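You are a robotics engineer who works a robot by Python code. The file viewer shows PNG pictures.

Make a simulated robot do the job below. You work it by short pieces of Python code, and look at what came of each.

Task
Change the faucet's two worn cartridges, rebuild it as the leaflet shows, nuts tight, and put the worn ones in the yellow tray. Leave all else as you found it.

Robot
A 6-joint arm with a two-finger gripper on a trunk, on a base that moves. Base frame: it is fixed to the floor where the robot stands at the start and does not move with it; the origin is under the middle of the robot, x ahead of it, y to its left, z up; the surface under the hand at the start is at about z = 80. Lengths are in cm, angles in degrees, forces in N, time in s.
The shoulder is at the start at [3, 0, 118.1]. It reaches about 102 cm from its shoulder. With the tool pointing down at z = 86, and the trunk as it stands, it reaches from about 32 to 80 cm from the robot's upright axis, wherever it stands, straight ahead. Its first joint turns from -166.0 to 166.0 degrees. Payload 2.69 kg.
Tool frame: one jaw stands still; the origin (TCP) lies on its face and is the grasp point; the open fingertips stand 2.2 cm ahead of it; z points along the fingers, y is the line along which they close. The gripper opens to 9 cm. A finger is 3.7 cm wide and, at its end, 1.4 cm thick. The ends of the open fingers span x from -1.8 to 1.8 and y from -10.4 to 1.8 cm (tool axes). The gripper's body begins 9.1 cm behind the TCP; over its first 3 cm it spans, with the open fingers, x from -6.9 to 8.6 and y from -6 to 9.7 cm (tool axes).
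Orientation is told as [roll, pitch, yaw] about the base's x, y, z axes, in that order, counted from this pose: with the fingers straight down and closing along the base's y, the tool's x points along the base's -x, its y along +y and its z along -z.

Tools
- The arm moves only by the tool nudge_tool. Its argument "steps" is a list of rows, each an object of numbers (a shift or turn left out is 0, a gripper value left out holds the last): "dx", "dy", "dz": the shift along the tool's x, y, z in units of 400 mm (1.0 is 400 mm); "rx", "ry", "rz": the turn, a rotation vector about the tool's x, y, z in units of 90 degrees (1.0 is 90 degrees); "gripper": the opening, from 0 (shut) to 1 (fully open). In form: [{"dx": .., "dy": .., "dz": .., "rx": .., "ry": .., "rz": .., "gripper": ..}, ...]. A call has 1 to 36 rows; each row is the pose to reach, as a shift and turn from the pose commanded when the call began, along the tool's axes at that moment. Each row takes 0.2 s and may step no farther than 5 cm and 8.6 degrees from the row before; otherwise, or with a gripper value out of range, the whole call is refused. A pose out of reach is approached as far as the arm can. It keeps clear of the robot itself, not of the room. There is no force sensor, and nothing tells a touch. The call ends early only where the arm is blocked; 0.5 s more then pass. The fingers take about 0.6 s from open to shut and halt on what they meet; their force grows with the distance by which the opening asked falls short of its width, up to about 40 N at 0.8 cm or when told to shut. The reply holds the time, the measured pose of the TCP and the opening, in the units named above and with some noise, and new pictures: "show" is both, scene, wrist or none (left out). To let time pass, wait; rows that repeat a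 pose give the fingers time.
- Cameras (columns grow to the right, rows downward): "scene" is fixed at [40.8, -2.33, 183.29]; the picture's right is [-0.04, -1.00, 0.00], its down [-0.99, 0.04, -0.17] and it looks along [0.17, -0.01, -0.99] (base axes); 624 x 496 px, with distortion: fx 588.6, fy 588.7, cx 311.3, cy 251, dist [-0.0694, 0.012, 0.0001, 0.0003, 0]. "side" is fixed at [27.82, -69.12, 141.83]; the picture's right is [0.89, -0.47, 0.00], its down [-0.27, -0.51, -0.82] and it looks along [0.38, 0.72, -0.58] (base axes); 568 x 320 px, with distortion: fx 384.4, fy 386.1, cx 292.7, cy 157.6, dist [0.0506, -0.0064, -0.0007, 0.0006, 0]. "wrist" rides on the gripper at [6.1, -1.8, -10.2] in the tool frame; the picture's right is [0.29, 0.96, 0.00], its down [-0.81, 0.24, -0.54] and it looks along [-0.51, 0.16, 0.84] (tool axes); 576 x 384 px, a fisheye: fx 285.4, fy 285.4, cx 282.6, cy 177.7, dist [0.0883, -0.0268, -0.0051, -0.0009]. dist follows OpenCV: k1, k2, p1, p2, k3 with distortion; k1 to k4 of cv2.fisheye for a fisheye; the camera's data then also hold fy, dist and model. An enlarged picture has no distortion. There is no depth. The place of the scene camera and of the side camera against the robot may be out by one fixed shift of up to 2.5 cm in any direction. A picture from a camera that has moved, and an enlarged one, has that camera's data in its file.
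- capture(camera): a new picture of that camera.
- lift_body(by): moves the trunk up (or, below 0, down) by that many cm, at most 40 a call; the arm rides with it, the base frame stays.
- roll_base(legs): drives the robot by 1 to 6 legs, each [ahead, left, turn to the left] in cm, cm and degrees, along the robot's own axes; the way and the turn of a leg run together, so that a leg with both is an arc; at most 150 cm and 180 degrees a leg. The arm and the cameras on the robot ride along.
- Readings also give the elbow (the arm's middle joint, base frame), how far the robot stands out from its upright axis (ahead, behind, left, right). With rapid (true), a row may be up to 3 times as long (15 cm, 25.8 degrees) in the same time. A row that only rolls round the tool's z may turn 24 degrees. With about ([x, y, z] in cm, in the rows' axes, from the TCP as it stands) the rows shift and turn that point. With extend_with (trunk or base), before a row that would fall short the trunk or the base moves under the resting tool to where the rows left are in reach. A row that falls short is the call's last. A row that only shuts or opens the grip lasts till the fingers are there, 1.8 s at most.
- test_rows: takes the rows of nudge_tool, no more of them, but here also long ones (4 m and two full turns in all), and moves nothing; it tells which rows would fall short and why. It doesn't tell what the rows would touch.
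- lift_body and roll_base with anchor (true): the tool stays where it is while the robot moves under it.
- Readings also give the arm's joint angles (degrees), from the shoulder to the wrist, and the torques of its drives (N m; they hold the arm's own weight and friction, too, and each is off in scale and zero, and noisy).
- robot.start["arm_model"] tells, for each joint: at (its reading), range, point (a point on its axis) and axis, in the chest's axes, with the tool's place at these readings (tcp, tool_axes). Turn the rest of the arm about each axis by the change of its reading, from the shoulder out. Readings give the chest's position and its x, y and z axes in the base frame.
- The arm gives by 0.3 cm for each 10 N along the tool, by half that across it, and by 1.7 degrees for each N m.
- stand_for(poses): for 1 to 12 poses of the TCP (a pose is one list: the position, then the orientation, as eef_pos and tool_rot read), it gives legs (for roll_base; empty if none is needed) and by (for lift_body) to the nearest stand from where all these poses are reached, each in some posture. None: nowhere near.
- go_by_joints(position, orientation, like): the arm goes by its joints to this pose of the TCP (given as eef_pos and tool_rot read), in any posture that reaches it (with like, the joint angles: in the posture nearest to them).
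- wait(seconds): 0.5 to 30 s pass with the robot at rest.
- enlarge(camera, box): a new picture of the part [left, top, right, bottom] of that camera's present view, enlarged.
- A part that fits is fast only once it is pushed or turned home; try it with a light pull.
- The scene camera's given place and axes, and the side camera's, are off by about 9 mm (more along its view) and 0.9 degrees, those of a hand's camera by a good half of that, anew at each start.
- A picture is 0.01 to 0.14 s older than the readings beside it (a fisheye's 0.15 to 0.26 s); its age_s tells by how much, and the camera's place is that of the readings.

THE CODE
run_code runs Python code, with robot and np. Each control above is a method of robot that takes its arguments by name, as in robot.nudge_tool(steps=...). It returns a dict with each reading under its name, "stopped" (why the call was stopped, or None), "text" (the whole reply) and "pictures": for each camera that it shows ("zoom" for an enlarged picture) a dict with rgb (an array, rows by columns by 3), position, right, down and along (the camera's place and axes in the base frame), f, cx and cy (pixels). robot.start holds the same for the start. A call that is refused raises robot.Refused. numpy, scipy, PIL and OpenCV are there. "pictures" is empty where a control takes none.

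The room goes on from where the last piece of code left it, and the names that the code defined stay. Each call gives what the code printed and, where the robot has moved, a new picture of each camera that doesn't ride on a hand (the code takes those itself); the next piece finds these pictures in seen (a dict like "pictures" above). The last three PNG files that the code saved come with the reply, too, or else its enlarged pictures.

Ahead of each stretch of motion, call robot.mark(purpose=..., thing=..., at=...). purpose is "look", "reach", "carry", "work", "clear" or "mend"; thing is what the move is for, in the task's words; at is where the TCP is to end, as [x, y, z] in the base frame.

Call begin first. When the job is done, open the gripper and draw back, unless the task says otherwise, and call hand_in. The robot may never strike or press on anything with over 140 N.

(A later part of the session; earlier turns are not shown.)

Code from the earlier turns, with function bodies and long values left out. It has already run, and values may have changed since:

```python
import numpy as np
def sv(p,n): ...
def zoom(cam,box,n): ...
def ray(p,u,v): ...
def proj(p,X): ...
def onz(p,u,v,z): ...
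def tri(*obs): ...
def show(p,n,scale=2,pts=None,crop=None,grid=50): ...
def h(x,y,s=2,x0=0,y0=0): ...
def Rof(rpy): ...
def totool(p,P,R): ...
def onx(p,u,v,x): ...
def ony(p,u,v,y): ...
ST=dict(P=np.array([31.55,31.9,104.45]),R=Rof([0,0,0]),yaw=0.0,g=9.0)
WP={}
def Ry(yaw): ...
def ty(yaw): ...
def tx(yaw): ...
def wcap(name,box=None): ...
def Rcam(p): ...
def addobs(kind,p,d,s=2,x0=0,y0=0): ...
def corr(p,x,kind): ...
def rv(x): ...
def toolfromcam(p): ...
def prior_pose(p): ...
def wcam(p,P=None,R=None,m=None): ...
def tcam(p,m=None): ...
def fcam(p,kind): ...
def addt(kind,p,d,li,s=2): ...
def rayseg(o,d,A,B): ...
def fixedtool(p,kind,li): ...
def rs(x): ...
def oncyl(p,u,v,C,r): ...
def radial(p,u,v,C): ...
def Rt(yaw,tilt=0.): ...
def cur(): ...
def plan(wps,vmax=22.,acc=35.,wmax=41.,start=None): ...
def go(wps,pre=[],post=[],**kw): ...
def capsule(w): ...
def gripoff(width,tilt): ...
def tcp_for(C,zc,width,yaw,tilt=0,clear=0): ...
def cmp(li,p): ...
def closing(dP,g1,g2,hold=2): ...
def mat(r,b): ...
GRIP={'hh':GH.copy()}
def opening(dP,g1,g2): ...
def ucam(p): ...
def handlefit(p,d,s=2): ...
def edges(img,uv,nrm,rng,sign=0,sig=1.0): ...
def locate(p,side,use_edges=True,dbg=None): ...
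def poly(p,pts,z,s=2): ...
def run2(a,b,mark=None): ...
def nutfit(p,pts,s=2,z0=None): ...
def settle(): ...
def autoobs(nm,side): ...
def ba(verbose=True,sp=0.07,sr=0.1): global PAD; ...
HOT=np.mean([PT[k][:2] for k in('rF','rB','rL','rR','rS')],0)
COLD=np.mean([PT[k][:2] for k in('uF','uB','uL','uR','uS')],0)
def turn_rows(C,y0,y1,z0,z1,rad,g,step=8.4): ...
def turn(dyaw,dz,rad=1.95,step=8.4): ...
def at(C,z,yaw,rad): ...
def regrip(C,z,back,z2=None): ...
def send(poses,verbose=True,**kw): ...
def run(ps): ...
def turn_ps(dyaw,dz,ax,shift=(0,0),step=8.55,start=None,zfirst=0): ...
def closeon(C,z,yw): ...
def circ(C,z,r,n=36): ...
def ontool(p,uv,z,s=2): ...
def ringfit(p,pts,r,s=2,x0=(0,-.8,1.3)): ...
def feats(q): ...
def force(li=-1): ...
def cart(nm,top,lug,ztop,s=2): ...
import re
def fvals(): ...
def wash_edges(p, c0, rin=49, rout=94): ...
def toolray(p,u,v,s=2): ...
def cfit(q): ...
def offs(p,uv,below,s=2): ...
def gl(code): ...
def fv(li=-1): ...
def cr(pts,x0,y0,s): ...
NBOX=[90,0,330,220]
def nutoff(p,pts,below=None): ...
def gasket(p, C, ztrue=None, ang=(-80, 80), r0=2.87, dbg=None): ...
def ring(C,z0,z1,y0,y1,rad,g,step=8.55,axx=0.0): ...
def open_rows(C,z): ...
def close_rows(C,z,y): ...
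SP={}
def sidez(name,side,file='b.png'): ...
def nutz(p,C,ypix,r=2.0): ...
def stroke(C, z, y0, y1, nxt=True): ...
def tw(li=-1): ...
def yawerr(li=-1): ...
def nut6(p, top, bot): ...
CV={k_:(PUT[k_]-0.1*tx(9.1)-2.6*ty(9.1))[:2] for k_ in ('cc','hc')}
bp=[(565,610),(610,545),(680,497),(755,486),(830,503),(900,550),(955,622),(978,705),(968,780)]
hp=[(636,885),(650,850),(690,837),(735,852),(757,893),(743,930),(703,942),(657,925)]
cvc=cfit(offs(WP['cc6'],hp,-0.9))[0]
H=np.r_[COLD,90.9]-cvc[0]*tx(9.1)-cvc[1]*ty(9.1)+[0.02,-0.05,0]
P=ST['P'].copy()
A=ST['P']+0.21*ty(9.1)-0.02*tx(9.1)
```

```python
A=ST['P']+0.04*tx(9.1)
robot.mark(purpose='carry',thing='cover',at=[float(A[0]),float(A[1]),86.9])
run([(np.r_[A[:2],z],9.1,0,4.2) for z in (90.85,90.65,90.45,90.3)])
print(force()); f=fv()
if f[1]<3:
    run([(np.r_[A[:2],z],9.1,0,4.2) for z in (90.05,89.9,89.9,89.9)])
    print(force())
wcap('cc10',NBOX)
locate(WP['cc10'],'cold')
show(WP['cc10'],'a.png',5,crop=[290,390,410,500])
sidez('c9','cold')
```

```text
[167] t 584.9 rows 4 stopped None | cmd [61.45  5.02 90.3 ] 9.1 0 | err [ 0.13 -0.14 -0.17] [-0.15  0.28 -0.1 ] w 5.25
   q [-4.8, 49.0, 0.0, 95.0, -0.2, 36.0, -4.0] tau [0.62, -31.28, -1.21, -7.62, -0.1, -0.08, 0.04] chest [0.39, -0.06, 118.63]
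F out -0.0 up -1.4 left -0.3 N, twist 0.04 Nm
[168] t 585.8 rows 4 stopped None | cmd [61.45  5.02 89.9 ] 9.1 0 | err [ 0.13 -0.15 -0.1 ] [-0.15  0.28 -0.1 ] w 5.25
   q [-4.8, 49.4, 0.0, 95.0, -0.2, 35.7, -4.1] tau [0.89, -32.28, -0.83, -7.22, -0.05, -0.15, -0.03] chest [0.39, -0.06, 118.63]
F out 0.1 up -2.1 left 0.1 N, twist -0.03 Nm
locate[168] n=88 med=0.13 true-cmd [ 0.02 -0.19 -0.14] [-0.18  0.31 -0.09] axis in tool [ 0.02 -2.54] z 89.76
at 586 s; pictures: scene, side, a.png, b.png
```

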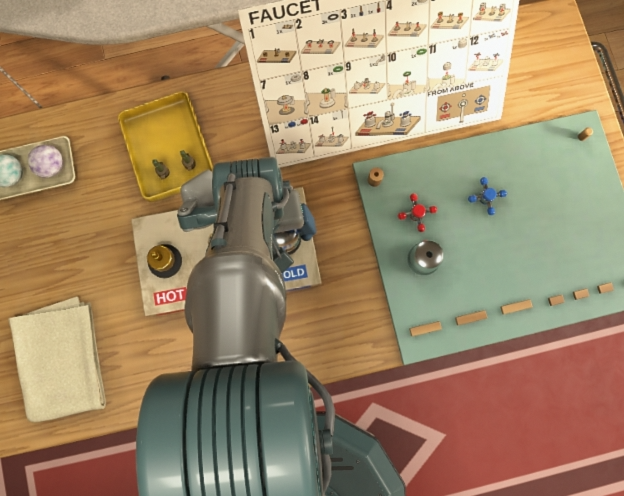

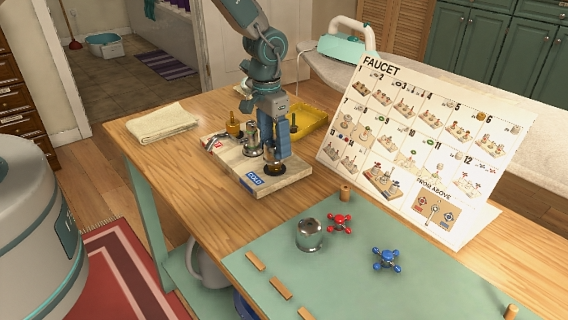

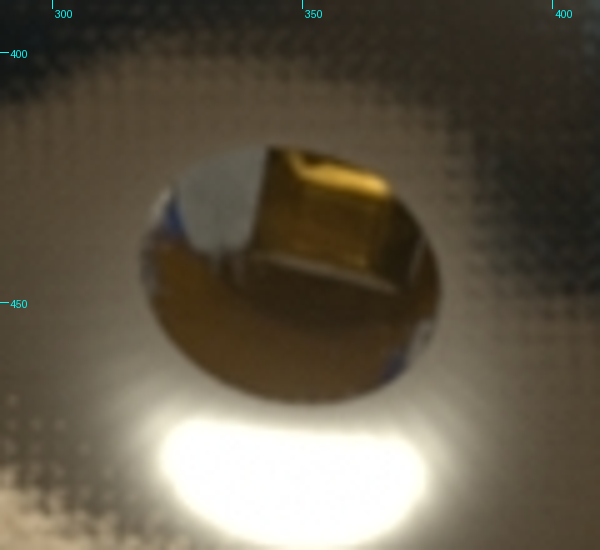

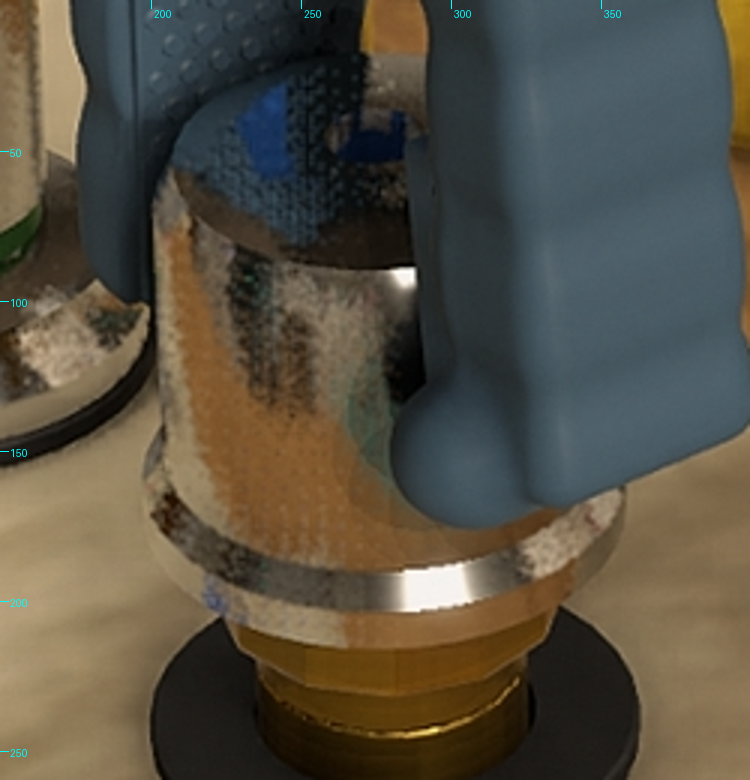

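```python
e=offs(WP['cc10'],cr([(250,250),(405,290)],290,390,5),89.76-89.92); sc=e.mean(0)+[0.35,0]; print(e,sc,cvc)
d=sc-cvc
A=ST['P']+np.clip(d[0]*0.6,-.08,.08)*tx(9.1)+np.clip(d[1]*0.8,-.1,.1)*ty(9.1)
print(A)
run([(np.r_[A[:2],z],9.1,0,4.2) for z in (89.8,89.6,89.3,88.9,88.5,88.15,87.9)])
print(force()); f=fv()
if f[1]<4:
    run([(np.r_[A[:2],z],9.1,0,4.2) for z in (87.5,87.15,86.9,86.75,86.75,86.75)])
    print(force())
wcap('cc11',NBOX)
locate(WP['cc11'],'cold')
show(WP['cc11'],'a.png',2)
pz=robot.enlarge(camera='side',box=[255,135,295,180])['pictures']['zoom']; show(pz,'b.png',3,crop=[150,30,400,300])
```

```text
[[-0.37 -2.84]
 [-0.37 -2.18]] [-0.02 -2.51] [ 0.03 -2.58]
[61.47  5.07 89.9 ]
[169] t 587.5 rows 7 stopped None | cmd [61.47  5.07 87.9 ] 9.1 0 | err [ 0.11 -0.01 -0.18] [-0.1  -0.02 -0.1 ] w 5.25
   q [-4.9, 51.6, 0.0, 94.7, -0.2, 33.5, -3.9] tau [0.75, -31.06, -1.27, -6.57, -0.04, -0.09, 0.01] chest [0.41, -0.06, 118.63]
F out 0.1 up 0.2 left -0.1 N, twist 0.01 Nm
[170] t 588.8 rows 6 stopped None | cmd [61.47  5.07 86.75] 9.1 0 | err [ 0.04 -0.2   0.06] [-0.21  0.07 -0.1 ] w 5.25
   q [-4.8, 52.7, 0.0, 94.2, -0.4, 33.0, -3.8] tau [0.85, -27.18, -1.04, -6.07, 0.24, -0.27, -0.06] chest [0.39, 0.05, 118.61]
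F out -1.0 up 6.7 left 0.1 N, twist -0.06 Nm
locate[170] n=82 med=0.21 true-cmd [ 0.05 -0.23  0.05] [-0.24  0.07 -0.18] axis in tool [ 0.07 -2.56] z 86.8
at 589 s; pictures: scene, side, a.png, b.png
```

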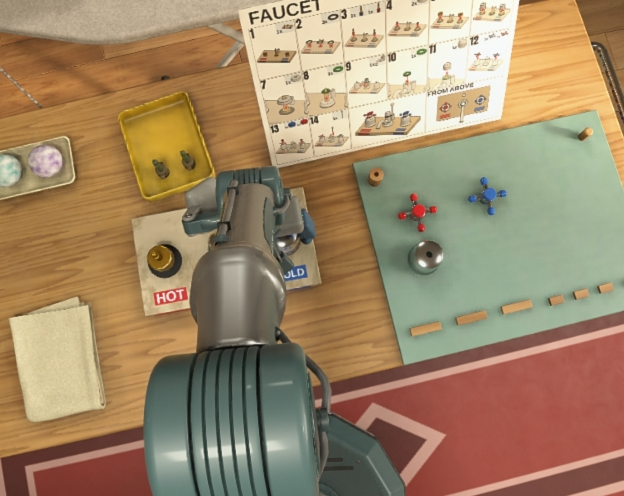

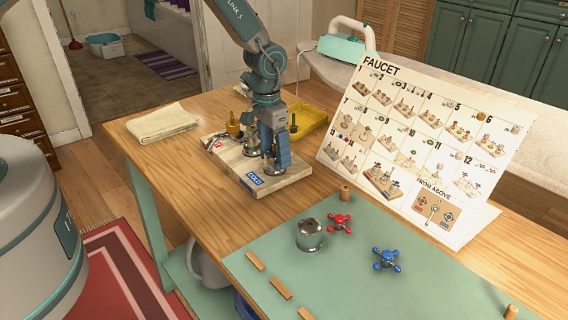

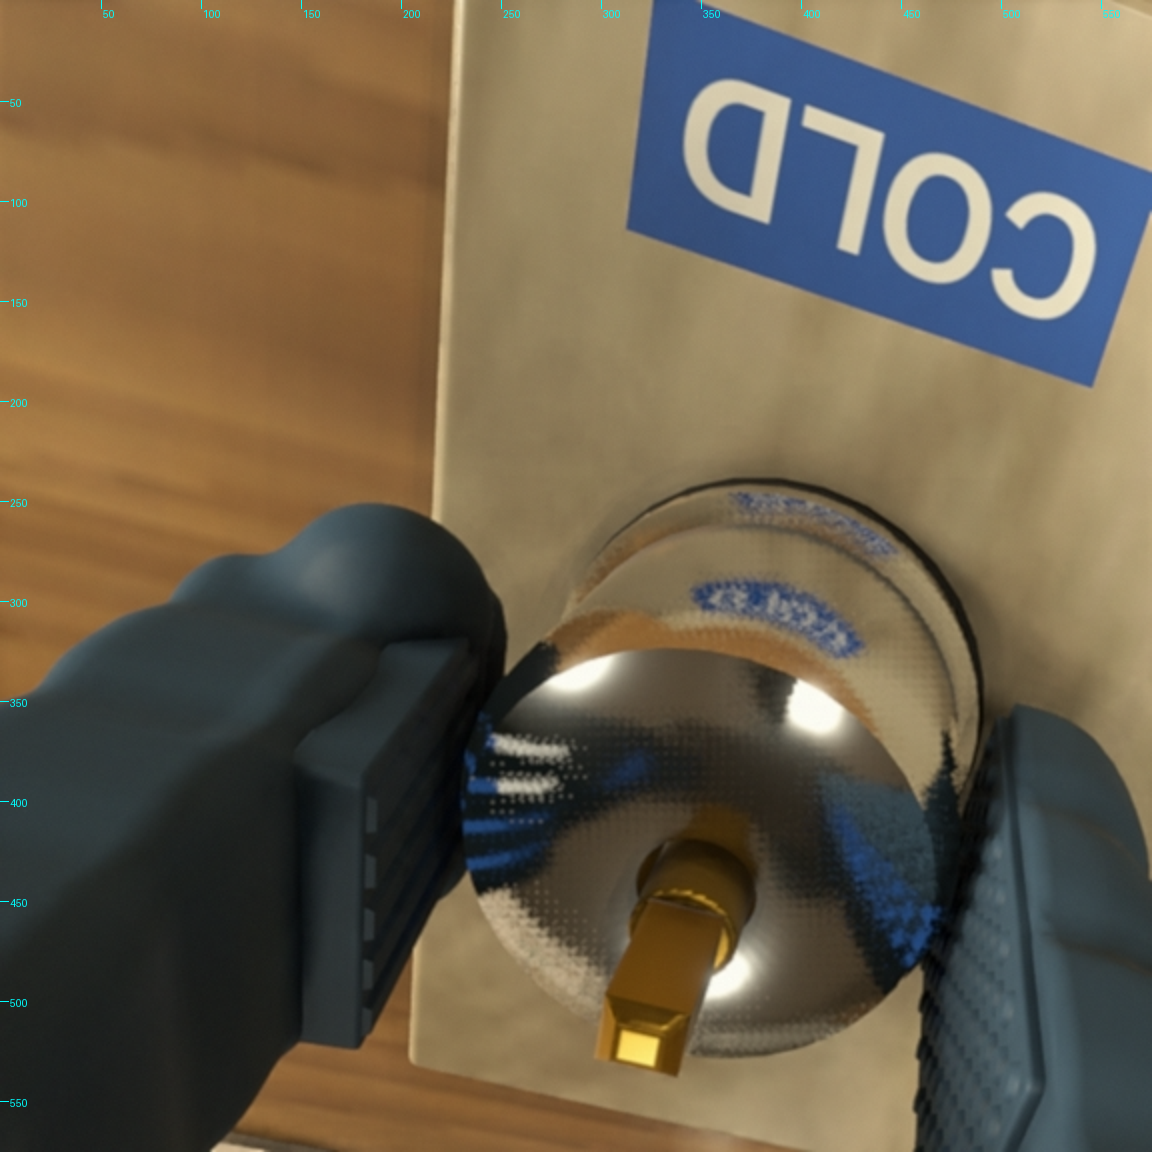

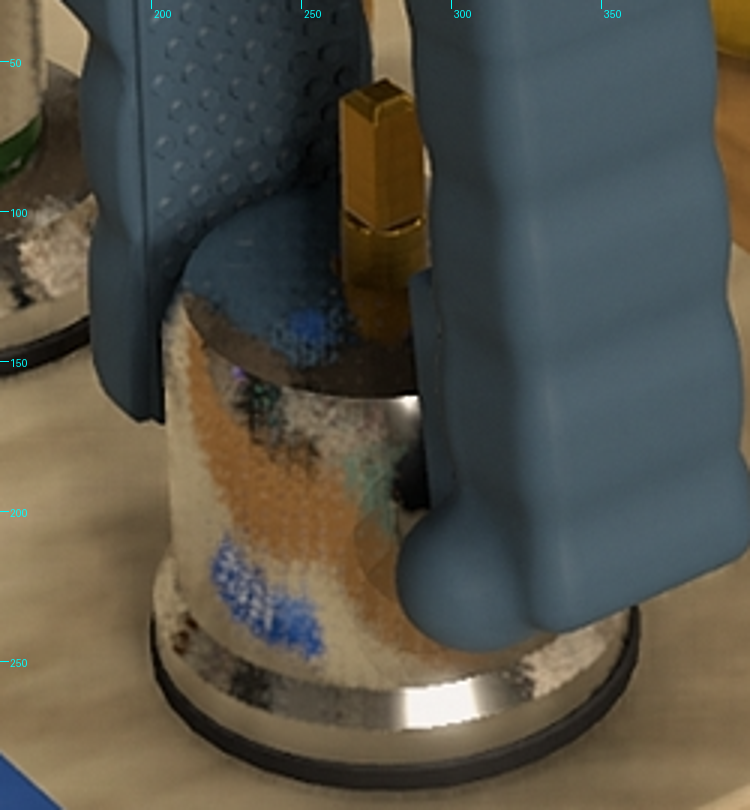

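```python
T=ST['P']+[0,-0.05,0.13]
robot.mark(purpose='clear',thing='cover',at=[61.4,5.4,94.0])
o=[(T,9.1,0,4.2),(T,9.1,0,5.9),(T+0.2*ty(9.1)+[0,0,0.1],9.1,0,6.4),(T+0.42*ty(9.1)+[0,0,0.4],9.1,0,6.7)]
top=o[-1][0].copy(); top[2]=95.0
G=np.r_[CV['hc'],85.0]+3.1*ty(9.1)-0.1*tx(9.1)
ps=plan([dict(p=top,yaw=9.1,tilt=0,g=6.7,r=2.2),dict(p=np.r_[G[:2],93.0],yaw=9.1,tilt=0,g=6.7,r=2.8),dict(p=np.r_[G[:2],88.5],yaw=9.1,tilt=0,g=6.7,r=0.3),dict(p=G,yaw=9.1,tilt=0,g=6.7,v=8)],start=o[-1])
for q in ps: print(np.round(q[0],2),round(q[1],1),q[3])
k=3
ps2=ps+[ps[-1]]*2
run2(o+ps2[:k],ps2[k:],dict(purpose='reach',thing='cover',at=[float(x) for x in np.round(G,2)]))
print(force())
wcap('hc5',NBOX)
show(WP['hc5'],'a.png',2)
pz=robot.enlarge(camera='side',box=[255,135,295,180])['pictures']['zoom']; show(pz,'b.png',3,crop=[150,30,400,300]); SP['ccov']=pz
```

```text
[61.4   5.44 87.97] 9.1 6.7
[61.4   5.44 90.03] 9.1 6.7
[61.39  5.38 93.46] 9.1 6.7
[60.85  1.79 94.69] 9.1 6.7
[60.2  -2.51 94.33] 9.1 6.7
[59.55 -6.8  93.97] 9.1 6.7
[ 58.9  -11.1   93.61] 9.1 6.7
[ 58.25 -15.39  93.25] 9.1 6.7
[ 57.8  -18.36  91.4 ] 9.1 6.7
[ 57.79 -18.41  88.87] 9.1 6.7
[ 57.79 -18.41  87.26] 9.1 6.7
[ 57.79 -18.41  85.69] 9.1 6.7
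[ 57.79 -18.41  85.  ] 9.1 6.7
[171] t 593.5 rows 19 stopped None | cmd [ 57.79 -18.41  85.  ] 9.1 0.0 | err [ 0.11  0.09 -0.07] [ 0.   0.  -0.1] w 6.72
   q [18.5, 54.0, 0.0, 95.6, 0.1, 30.3, -27.6] tau [0.47, -31.4, -0.9, -6.18, -0.09, -0.21, 0.06] chest [0.39, -0.11, 118.58]
F out -0.3 up 0.3 left -0.5 N, twist 0.06 Nm
at 594 s; pictures: scene, side, a.png, b.png
```

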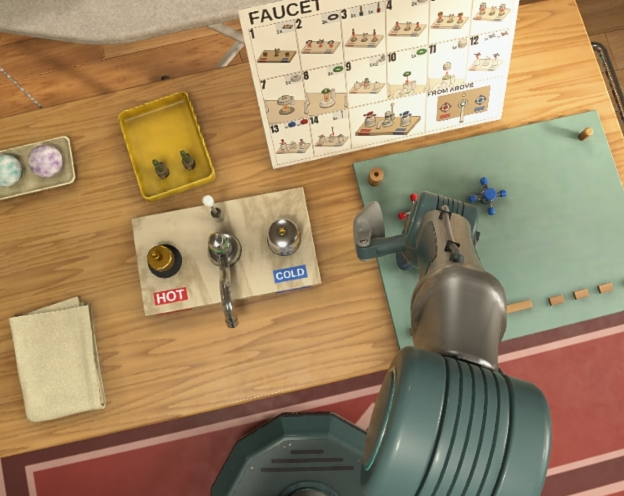

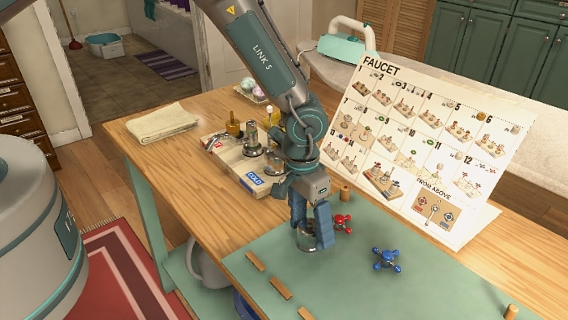

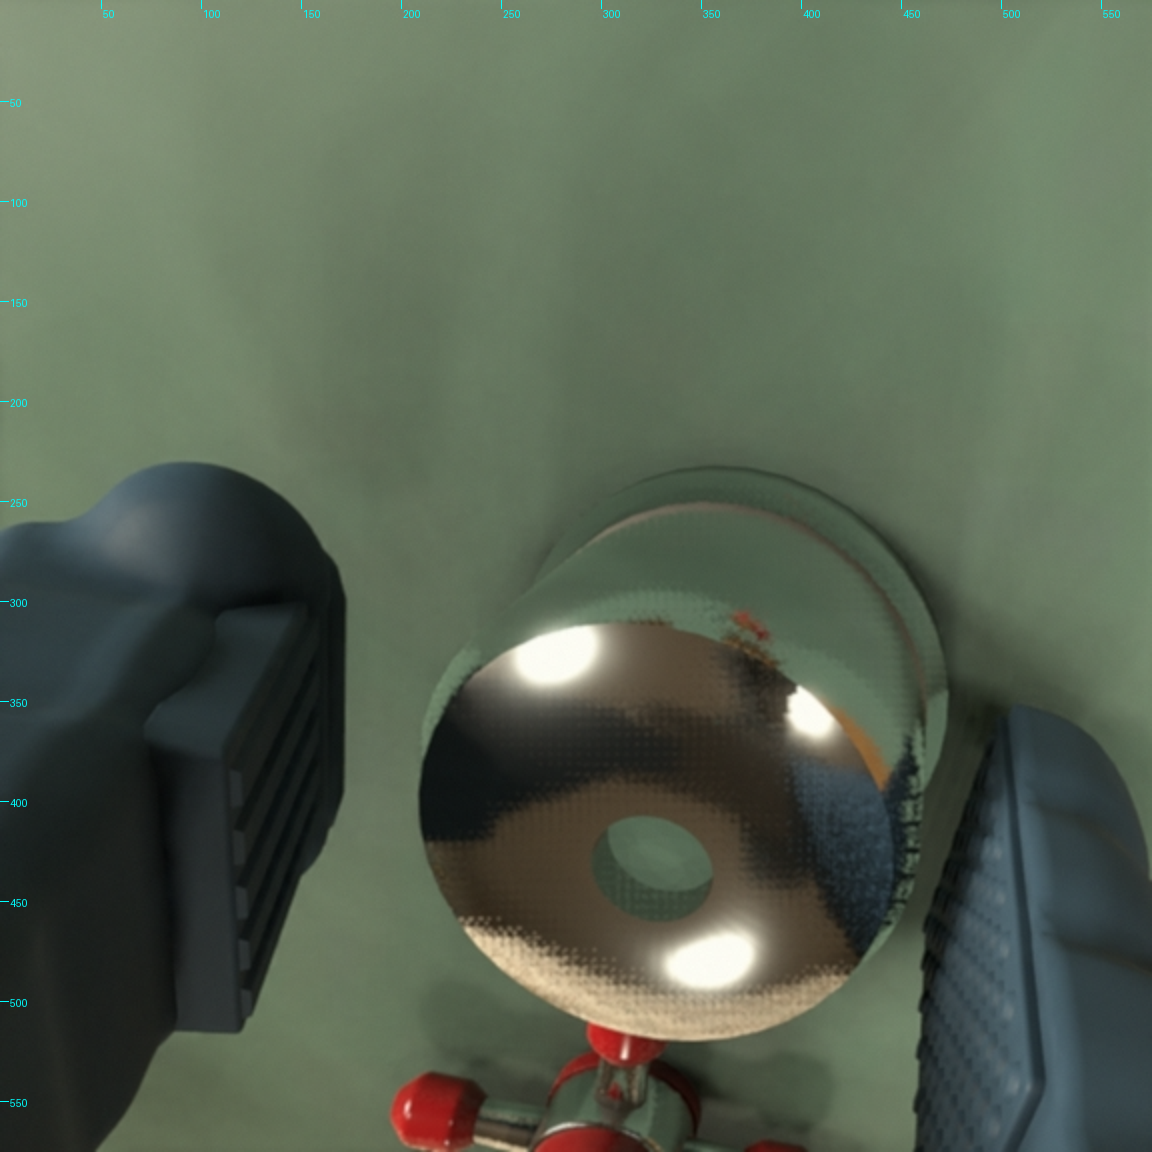

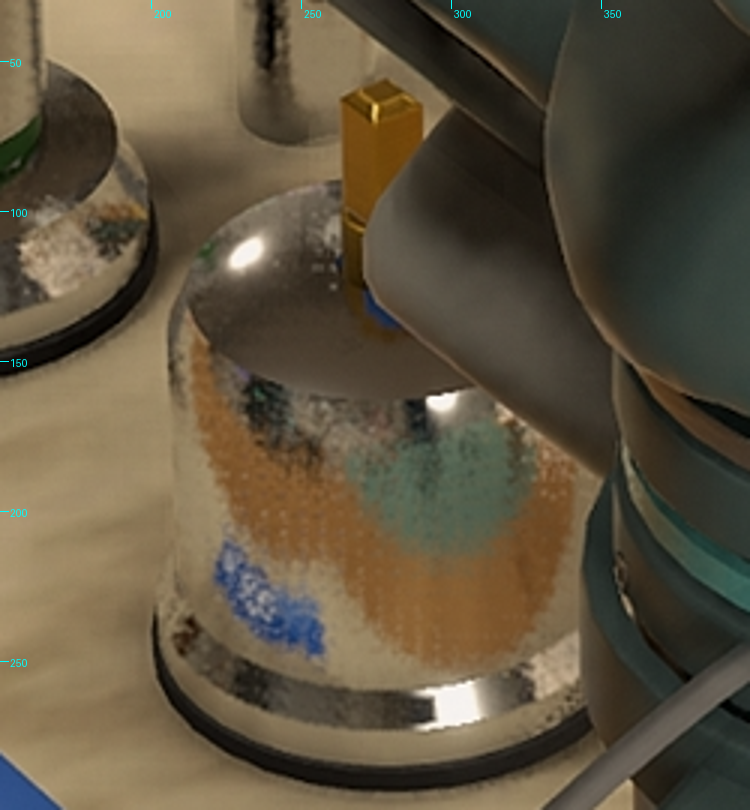

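```python
hp=[(592,862),(606,827),(645,815),(690,829),(713,872),(700,910),(659,922),(614,904)]
cc_=cfit(offs(WP['hc5'],hp,-0.8))[0]; print(cc_)
dP=(cc_[0]-0.02)*0.7*tx(9.1)+(cc_[1]+2.66)*ty(9.1)+np.array([0,0,-0.03])
print(dP)
run(closing(dP,5.6,4.2))
GRIP['hc_b']=ST['P'].copy()
print(force())
wcap('hc6',NBOX)
show(WP['hc6'],'a.png',2)
```

```text
[ 0.08 -3.04]
[ 0.02 -0.38 -0.03]
[172] t 595.1 rows 5 stopped None | cmd [ 57.8  -18.79  84.97] 9.1 0.0 | err [ 0.22 -0.05 -0.05] [ 0.08  0.11 -0.1 ] w 5.24
   q [19.0, 54.3, 0.0, 94.9, 0.2, 30.8, -28.1] tau [0.5, -31.37, -1.3, -6.99, 0.11, -0.18, -0.02] chest [0.38, -0.13, 118.58]
F out -0.6 up -0.2 left -0.5 N, twist -0.02 Nm
at 595 s; pictures: scene, side, a.png
```

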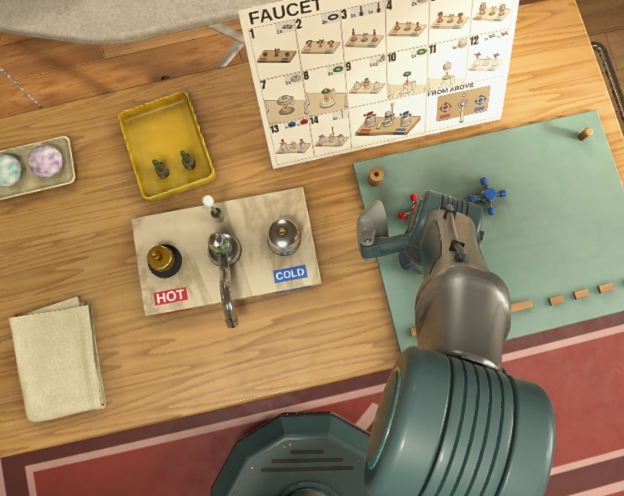

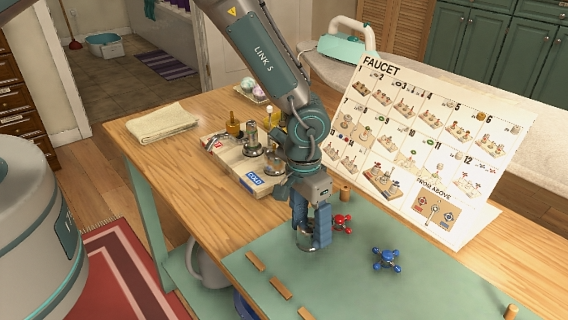

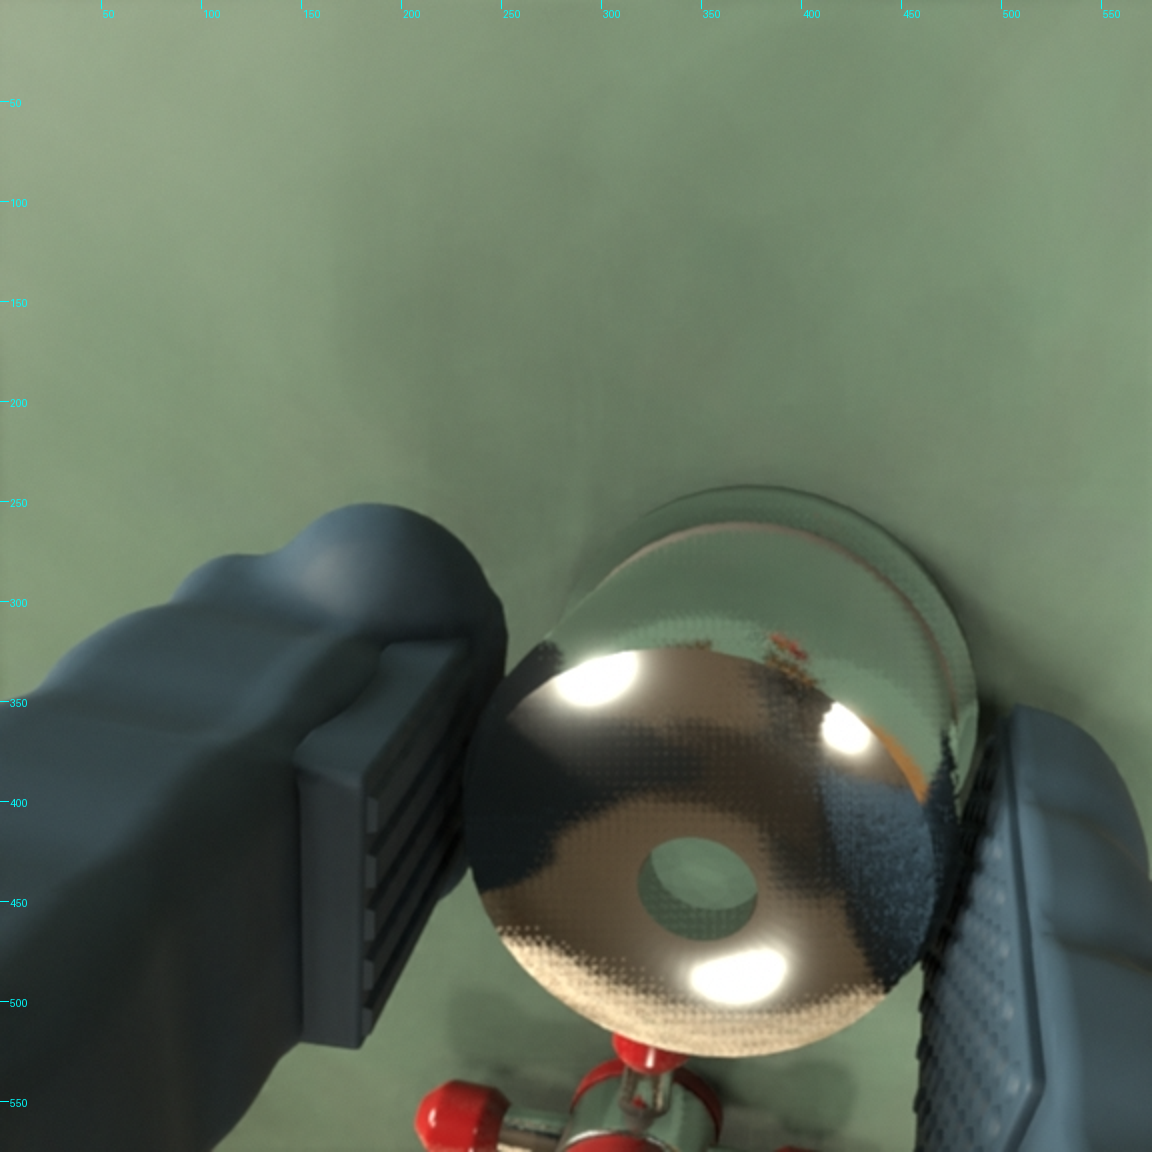

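```python
cvc=np.array([0.03,-2.58])
H=np.r_[HOT,91.1]-cvc[0]*tx(9.1)-cvc[1]*ty(9.1)+[0.0,0.03,0]
print(H)
P=ST['P'].copy()
robot.mark(purpose='carry',thing='cover',at=[float(H[0]),float(H[1]),86.85])
go([dict(p=np.r_[P[:2],95.5],yaw=9.1,tilt=0,g=4.2,r=4.0),dict(p=np.r_[58.0,3.0,98.2],yaw=9.1,tilt=0,g=4.2,r=5.0),dict(p=np.r_[H[:2],98.2],yaw=9.1,tilt=0,g=4.2,r=2.2),dict(p=H,yaw=9.1,tilt=0,g=4.2,v=11)],post=[(H,9.1,0,4.2)]*3)
print(force())
wcap('hc7',NBOX)
locate(WP['hc7'],'hot')
show(WP['hc7'],'a.png',2)
sidez('hcv1','hot')
```

```text
[58.18 24.94 91.1 ]
[173] t 600.1 rows 21 stopped None | cmd [58.18 24.94 91.1 ] 9.1 0 | err [ 0.11 -0.02 -0.1 ] [ 0.08  0.11 -0.1 ] w 5.24
   q [-24.1, 49.9, 0.0, 91.1, 0.3, 38.8, 14.9] tau [0.61, -32.05, -1.11, -8.34, -0.17, -0.01, 0.1] chest [0.41, 0.26, 118.63]
F out 0.2 up -2.1 left -0.3 N, twist 0.10 Nm
locate[173] n=88 med=0.12 true-cmd [ 0.12  0.1  -0.15] [ 0.1   0.16 -0.12] axis in tool [ 0.17 -2.69] z 90.95
at 600 s; pictures: scene, side, a.png, b.png
```

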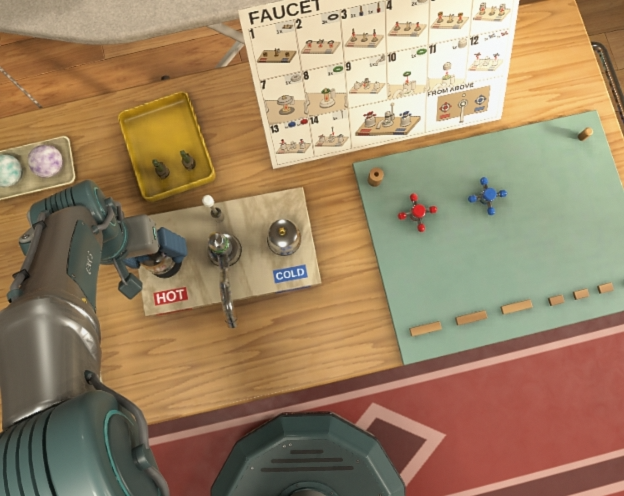

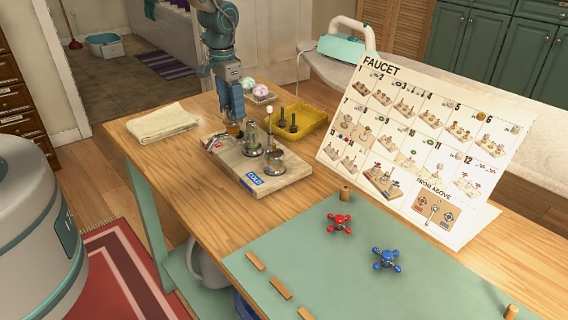

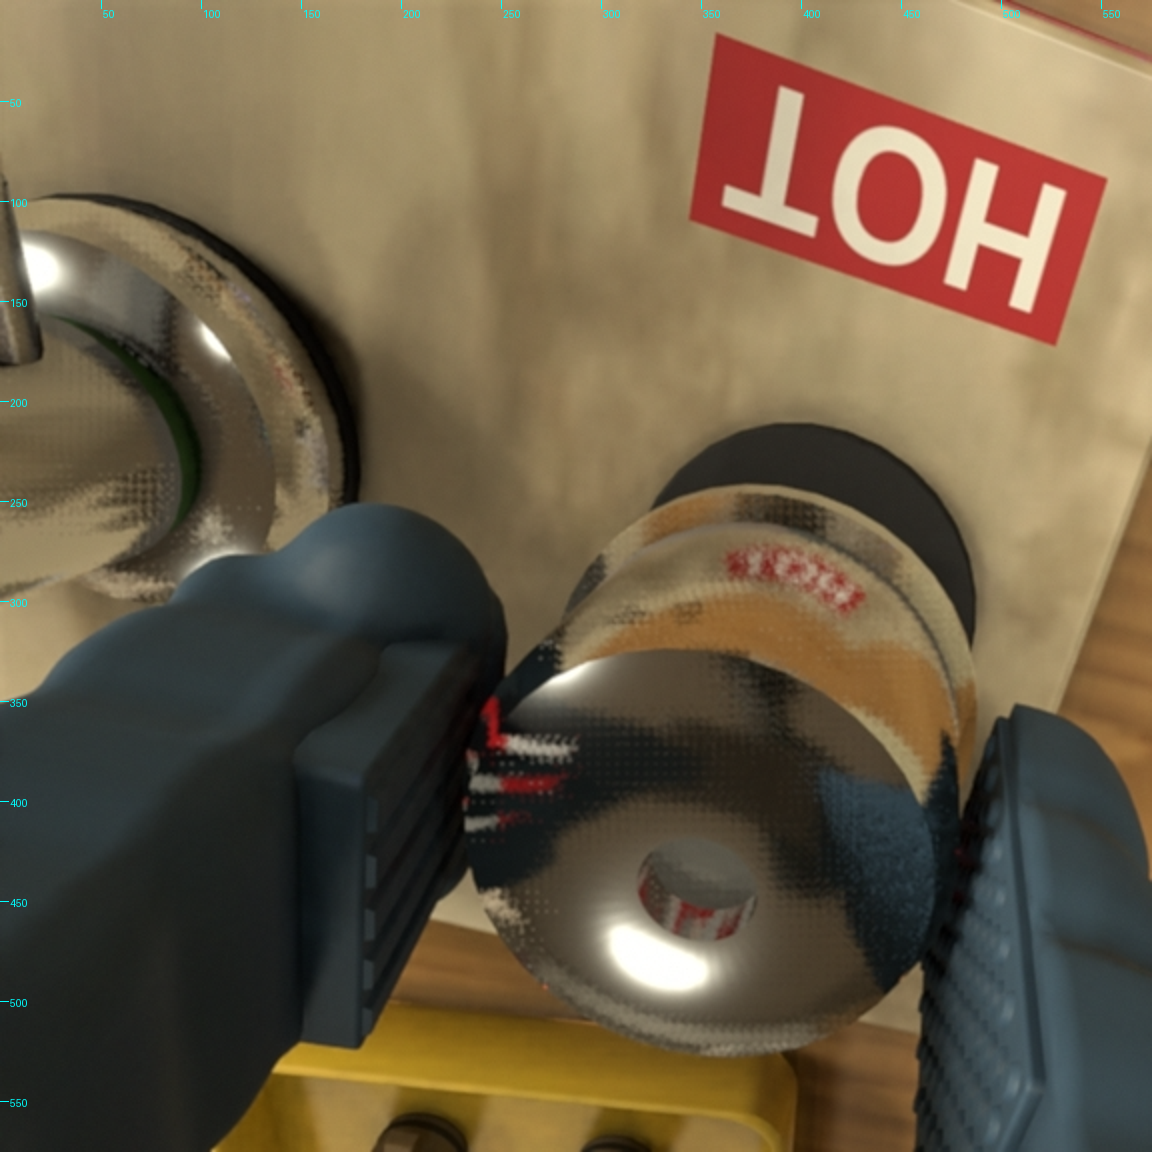

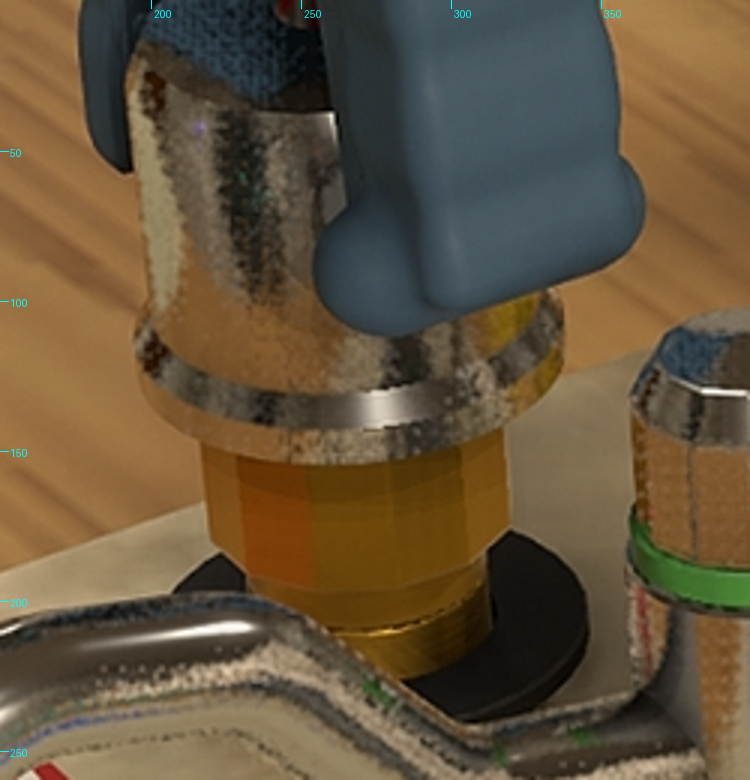

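```python
def align(side,target,z,tol=0.075,gain=(0.9,0.5),name='al',first=None,box=None):
    axv=first
    for it in range(3):
        d=axv-target
        if np.linalg.norm(d)<tol and it>0: return True
        A=ST['P']+gain[0]*d[0]*tx(ST['yaw'])+gain[1]*d[1]*ty(ST['yaw']); A[2]=z
        run([(A,ST['yaw'],ST['tilt'],ST['g'])]*3)
        wcap(name,box or NBOX); axv=locax(WP[name],side)
    return np.linalg.norm(axv-target)<tol
import io,contextlib
def locax(p,side):
    s=io.StringIO()
    with contextlib.redirect_stdout(s): locate(p,side)
    t=s.getvalue(); print(t.strip())
    m=re.search(r'axis in tool \[([^\]]*)\]',t)
    return np.array([float(x) for x in m.group(1).split()])
ok=align('hot',np.array([0.03,-2.57]),91.0,first=np.array([0.17,-2.69]),name='hc8')
print(ok)
if ok:
    A=ST['P'].copy()
    run([(np.r_[A[:2],z],9.1,0,4.2) for z in (90.85,90.65,90.45,90.3)])
    print(force()); f=fv()
    if f[1]<3:
        run([(np.r_[A[:2],z],9.1,0,4.2) for z in (90.05,89.9,89.9,89.9)])
        print(force())
wcap('hc10',NBOX)
locate(WP['hc10'],'hot')
show(WP['hc10'],'a.png',5,crop=[290,390,410,500])
```

```text
[174] t 600.7 rows 3 stopped None | cmd [58.06 24.86 91.  ] 9.1 0.0 | err [ 0.18 -0.12 -0.07] [ 0.08  0.11 -0.1 ] w 5.24
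   q [-24.1, 49.9, 0.0, 91.4, 0.3, 38.6, 14.9] tau [0.74, -31.36, -0.94, -8.03, -0.1, -0.01, 0.06] chest [0.41, 0.28, 118.63]
locate[174] n=88 med=0.13 true-cmd [ 0.1  -0.13 -0.11] [ 0.13  0.15 -0.1 ] axis in tool [-0.01 -2.41] z 90.89
[175] t 601.4 rows 3 stopped None | cmd [58.08 24.94 91.  ] 9.1 0.0 | err [ 0.16 -0.03 -0.26] [ 0.07  0.21 -0.1 ] w 5.24
   q [-24.2, 50.0, 0.0, 91.3, 0.3, 38.6, 14.9] tau [0.91, -32.79, -1.11, -7.76, 0.04, -0.13, -0.01] chest [0.41, 0.28, 118.63]
locate[175] n=88 med=0.13 true-cmd [ 0.1  -0.1  -0.13] [ 0.1   0.24 -0.09] axis in tool [ 0.03 -2.51] z 90.87
True
[176] t 602.5 rows 4 stopped None | cmd [58.08 24.94 90.3 ] 9.1 0 | err [ 0.04 -0.16 -0.3 ] [ 0.08  0.11 -0.1 ] w 5.24
   q [-24.2, 50.6, 0.0, 91.3, 0.4, 37.9, 14.9] tau [1.6, -32.1, -1.03, -7.36, 0.0, -0.07, 0.01] chest [0.42, 0.29, 118.63]
F out 0.3 up -1.0 left 1.3 N, twist 0.01 Nm
[177] t 603.4 rows 4 stopped None | cmd [58.08 24.94 89.9 ] 9.1 0 | err [ 0.19 -0.   -0.11] [ 0.1   0.02 -0.  ] w 5.24
   q [-24.2, 50.9, 0.0, 91.4, 0.2, 37.3, 14.9] tau [1.09, -31.35, -1.06, -6.35, 0.06, 0.37, 0.04] chest [0.43, 0.29, 118.63]
F out 2.0 up -0.6 left 0.5 N, twist 0.04 Nm
locate[177] n=88 med=0.17 true-cmd [ 0.03 -0.08 -0.1 ] [ 0.13 -0.01 -0.02] axis in tool [-0.03 -2.55] z 89.8
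at 603 s; pictures: scene, side, a.png
```

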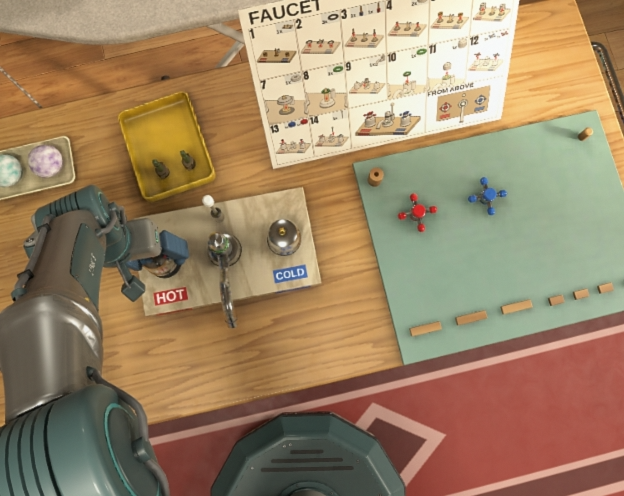

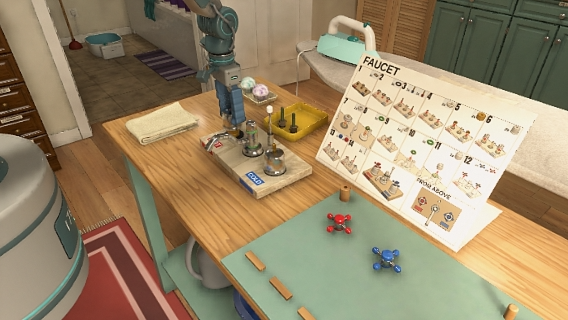

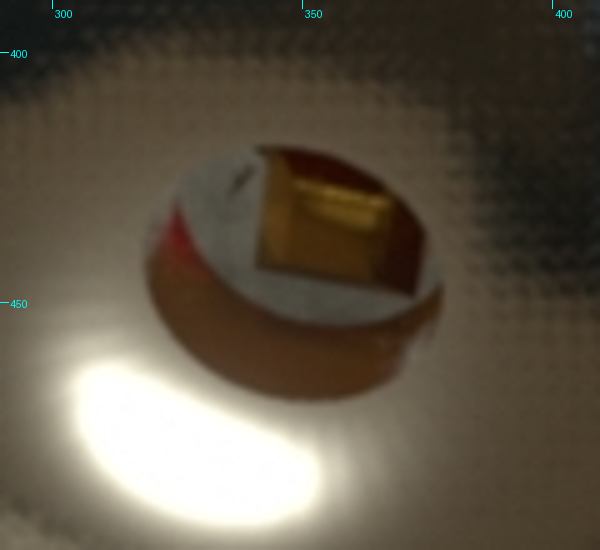

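```python
e=offs(WP['hc10'],cr([(255,266),(415,297)],290,390,5),89.8-89.92); sc=e.mean(0)+[0.35,0]; print(e,sc,cvc)
d=sc-cvc
A=ST['P']+np.clip(d[0]*0.7,-.1,.1)*tx(9.1)+np.clip(d[1]*0.8,-.1,.1)*ty(9.1)
print(A)
run([(np.r_[A[:2],z],9.1,0,4.2) for z in (89.8,89.6,89.3,88.9,88.5,88.15,87.9)])
print(force()); f=fv()
if f[1]<4:
    run([(np.r_[A[:2],z],9.1,0,4.2) for z in (87.5,87.15,86.9,86.75,86.75,86.75)])
    print(force())
wcap('hc11',NBOX)
locate(WP['hc11'],'hot')
show(WP['hc11'],'a.png',2)
pz=robot.enlarge(camera='side',box=[215,105,255,150])['pictures']['zoom']; show(pz,'b.png',3,crop=[150,0,400,270])
pzh=robot.enlarge(camera='scene',box=[390,165,520,240])['pictures']['zoom']; show(pzh,'c.png',2)
```

```text
[[-0.46 -2.81]
 [-0.41 -2.14]] [-0.09 -2.48] [ 0.03 -2.58]
[58.15 25.04 89.9 ]
[178] t 605.3 rows 7 stopped None | cmd [58.15 25.04 87.9 ] 9.1 0 | err [ 0.12 -0.12 -0.18] [-0.02  0.1   0.  ] w 5.24
   q [-24.2, 53.2, 0.0, 90.7, 0.3, 36.0, 14.9] tau [1.18, -31.31, -1.11, -7.0, -0.22, 0.14, 0.11] chest [0.44, 0.31, 118.63]
F out 0.8 up -0.1 left 0.6 N, twist 0.11 Nm
[179] t 606.6 rows 6 stopped None | cmd [58.15 25.04 86.75] 9.1 0 | err [ 0.15 -0.11  0.03] [-0.02  0.1  -0.1 ] w 5.24
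   q [-24.2, 54.3, 0.0, 90.1, 0.2, 35.5, 15.0] tau [0.97, -27.43, -0.86, -6.47, -0.11, -0.33, 0.1] chest [0.41, 0.11, 118.65]
F out -1.3 up 7.3 left 0.3 N, twist 0.10 Nm
locate[179] n=81 med=0.22 true-cmd [ 0.08 -0.16  0.15] [ 0.01  0.13 -0.09] axis in tool [ 0.08 -2.55] z 86.9
at 607 s; pictures: scene, side, a.png, b.png, c.png
```

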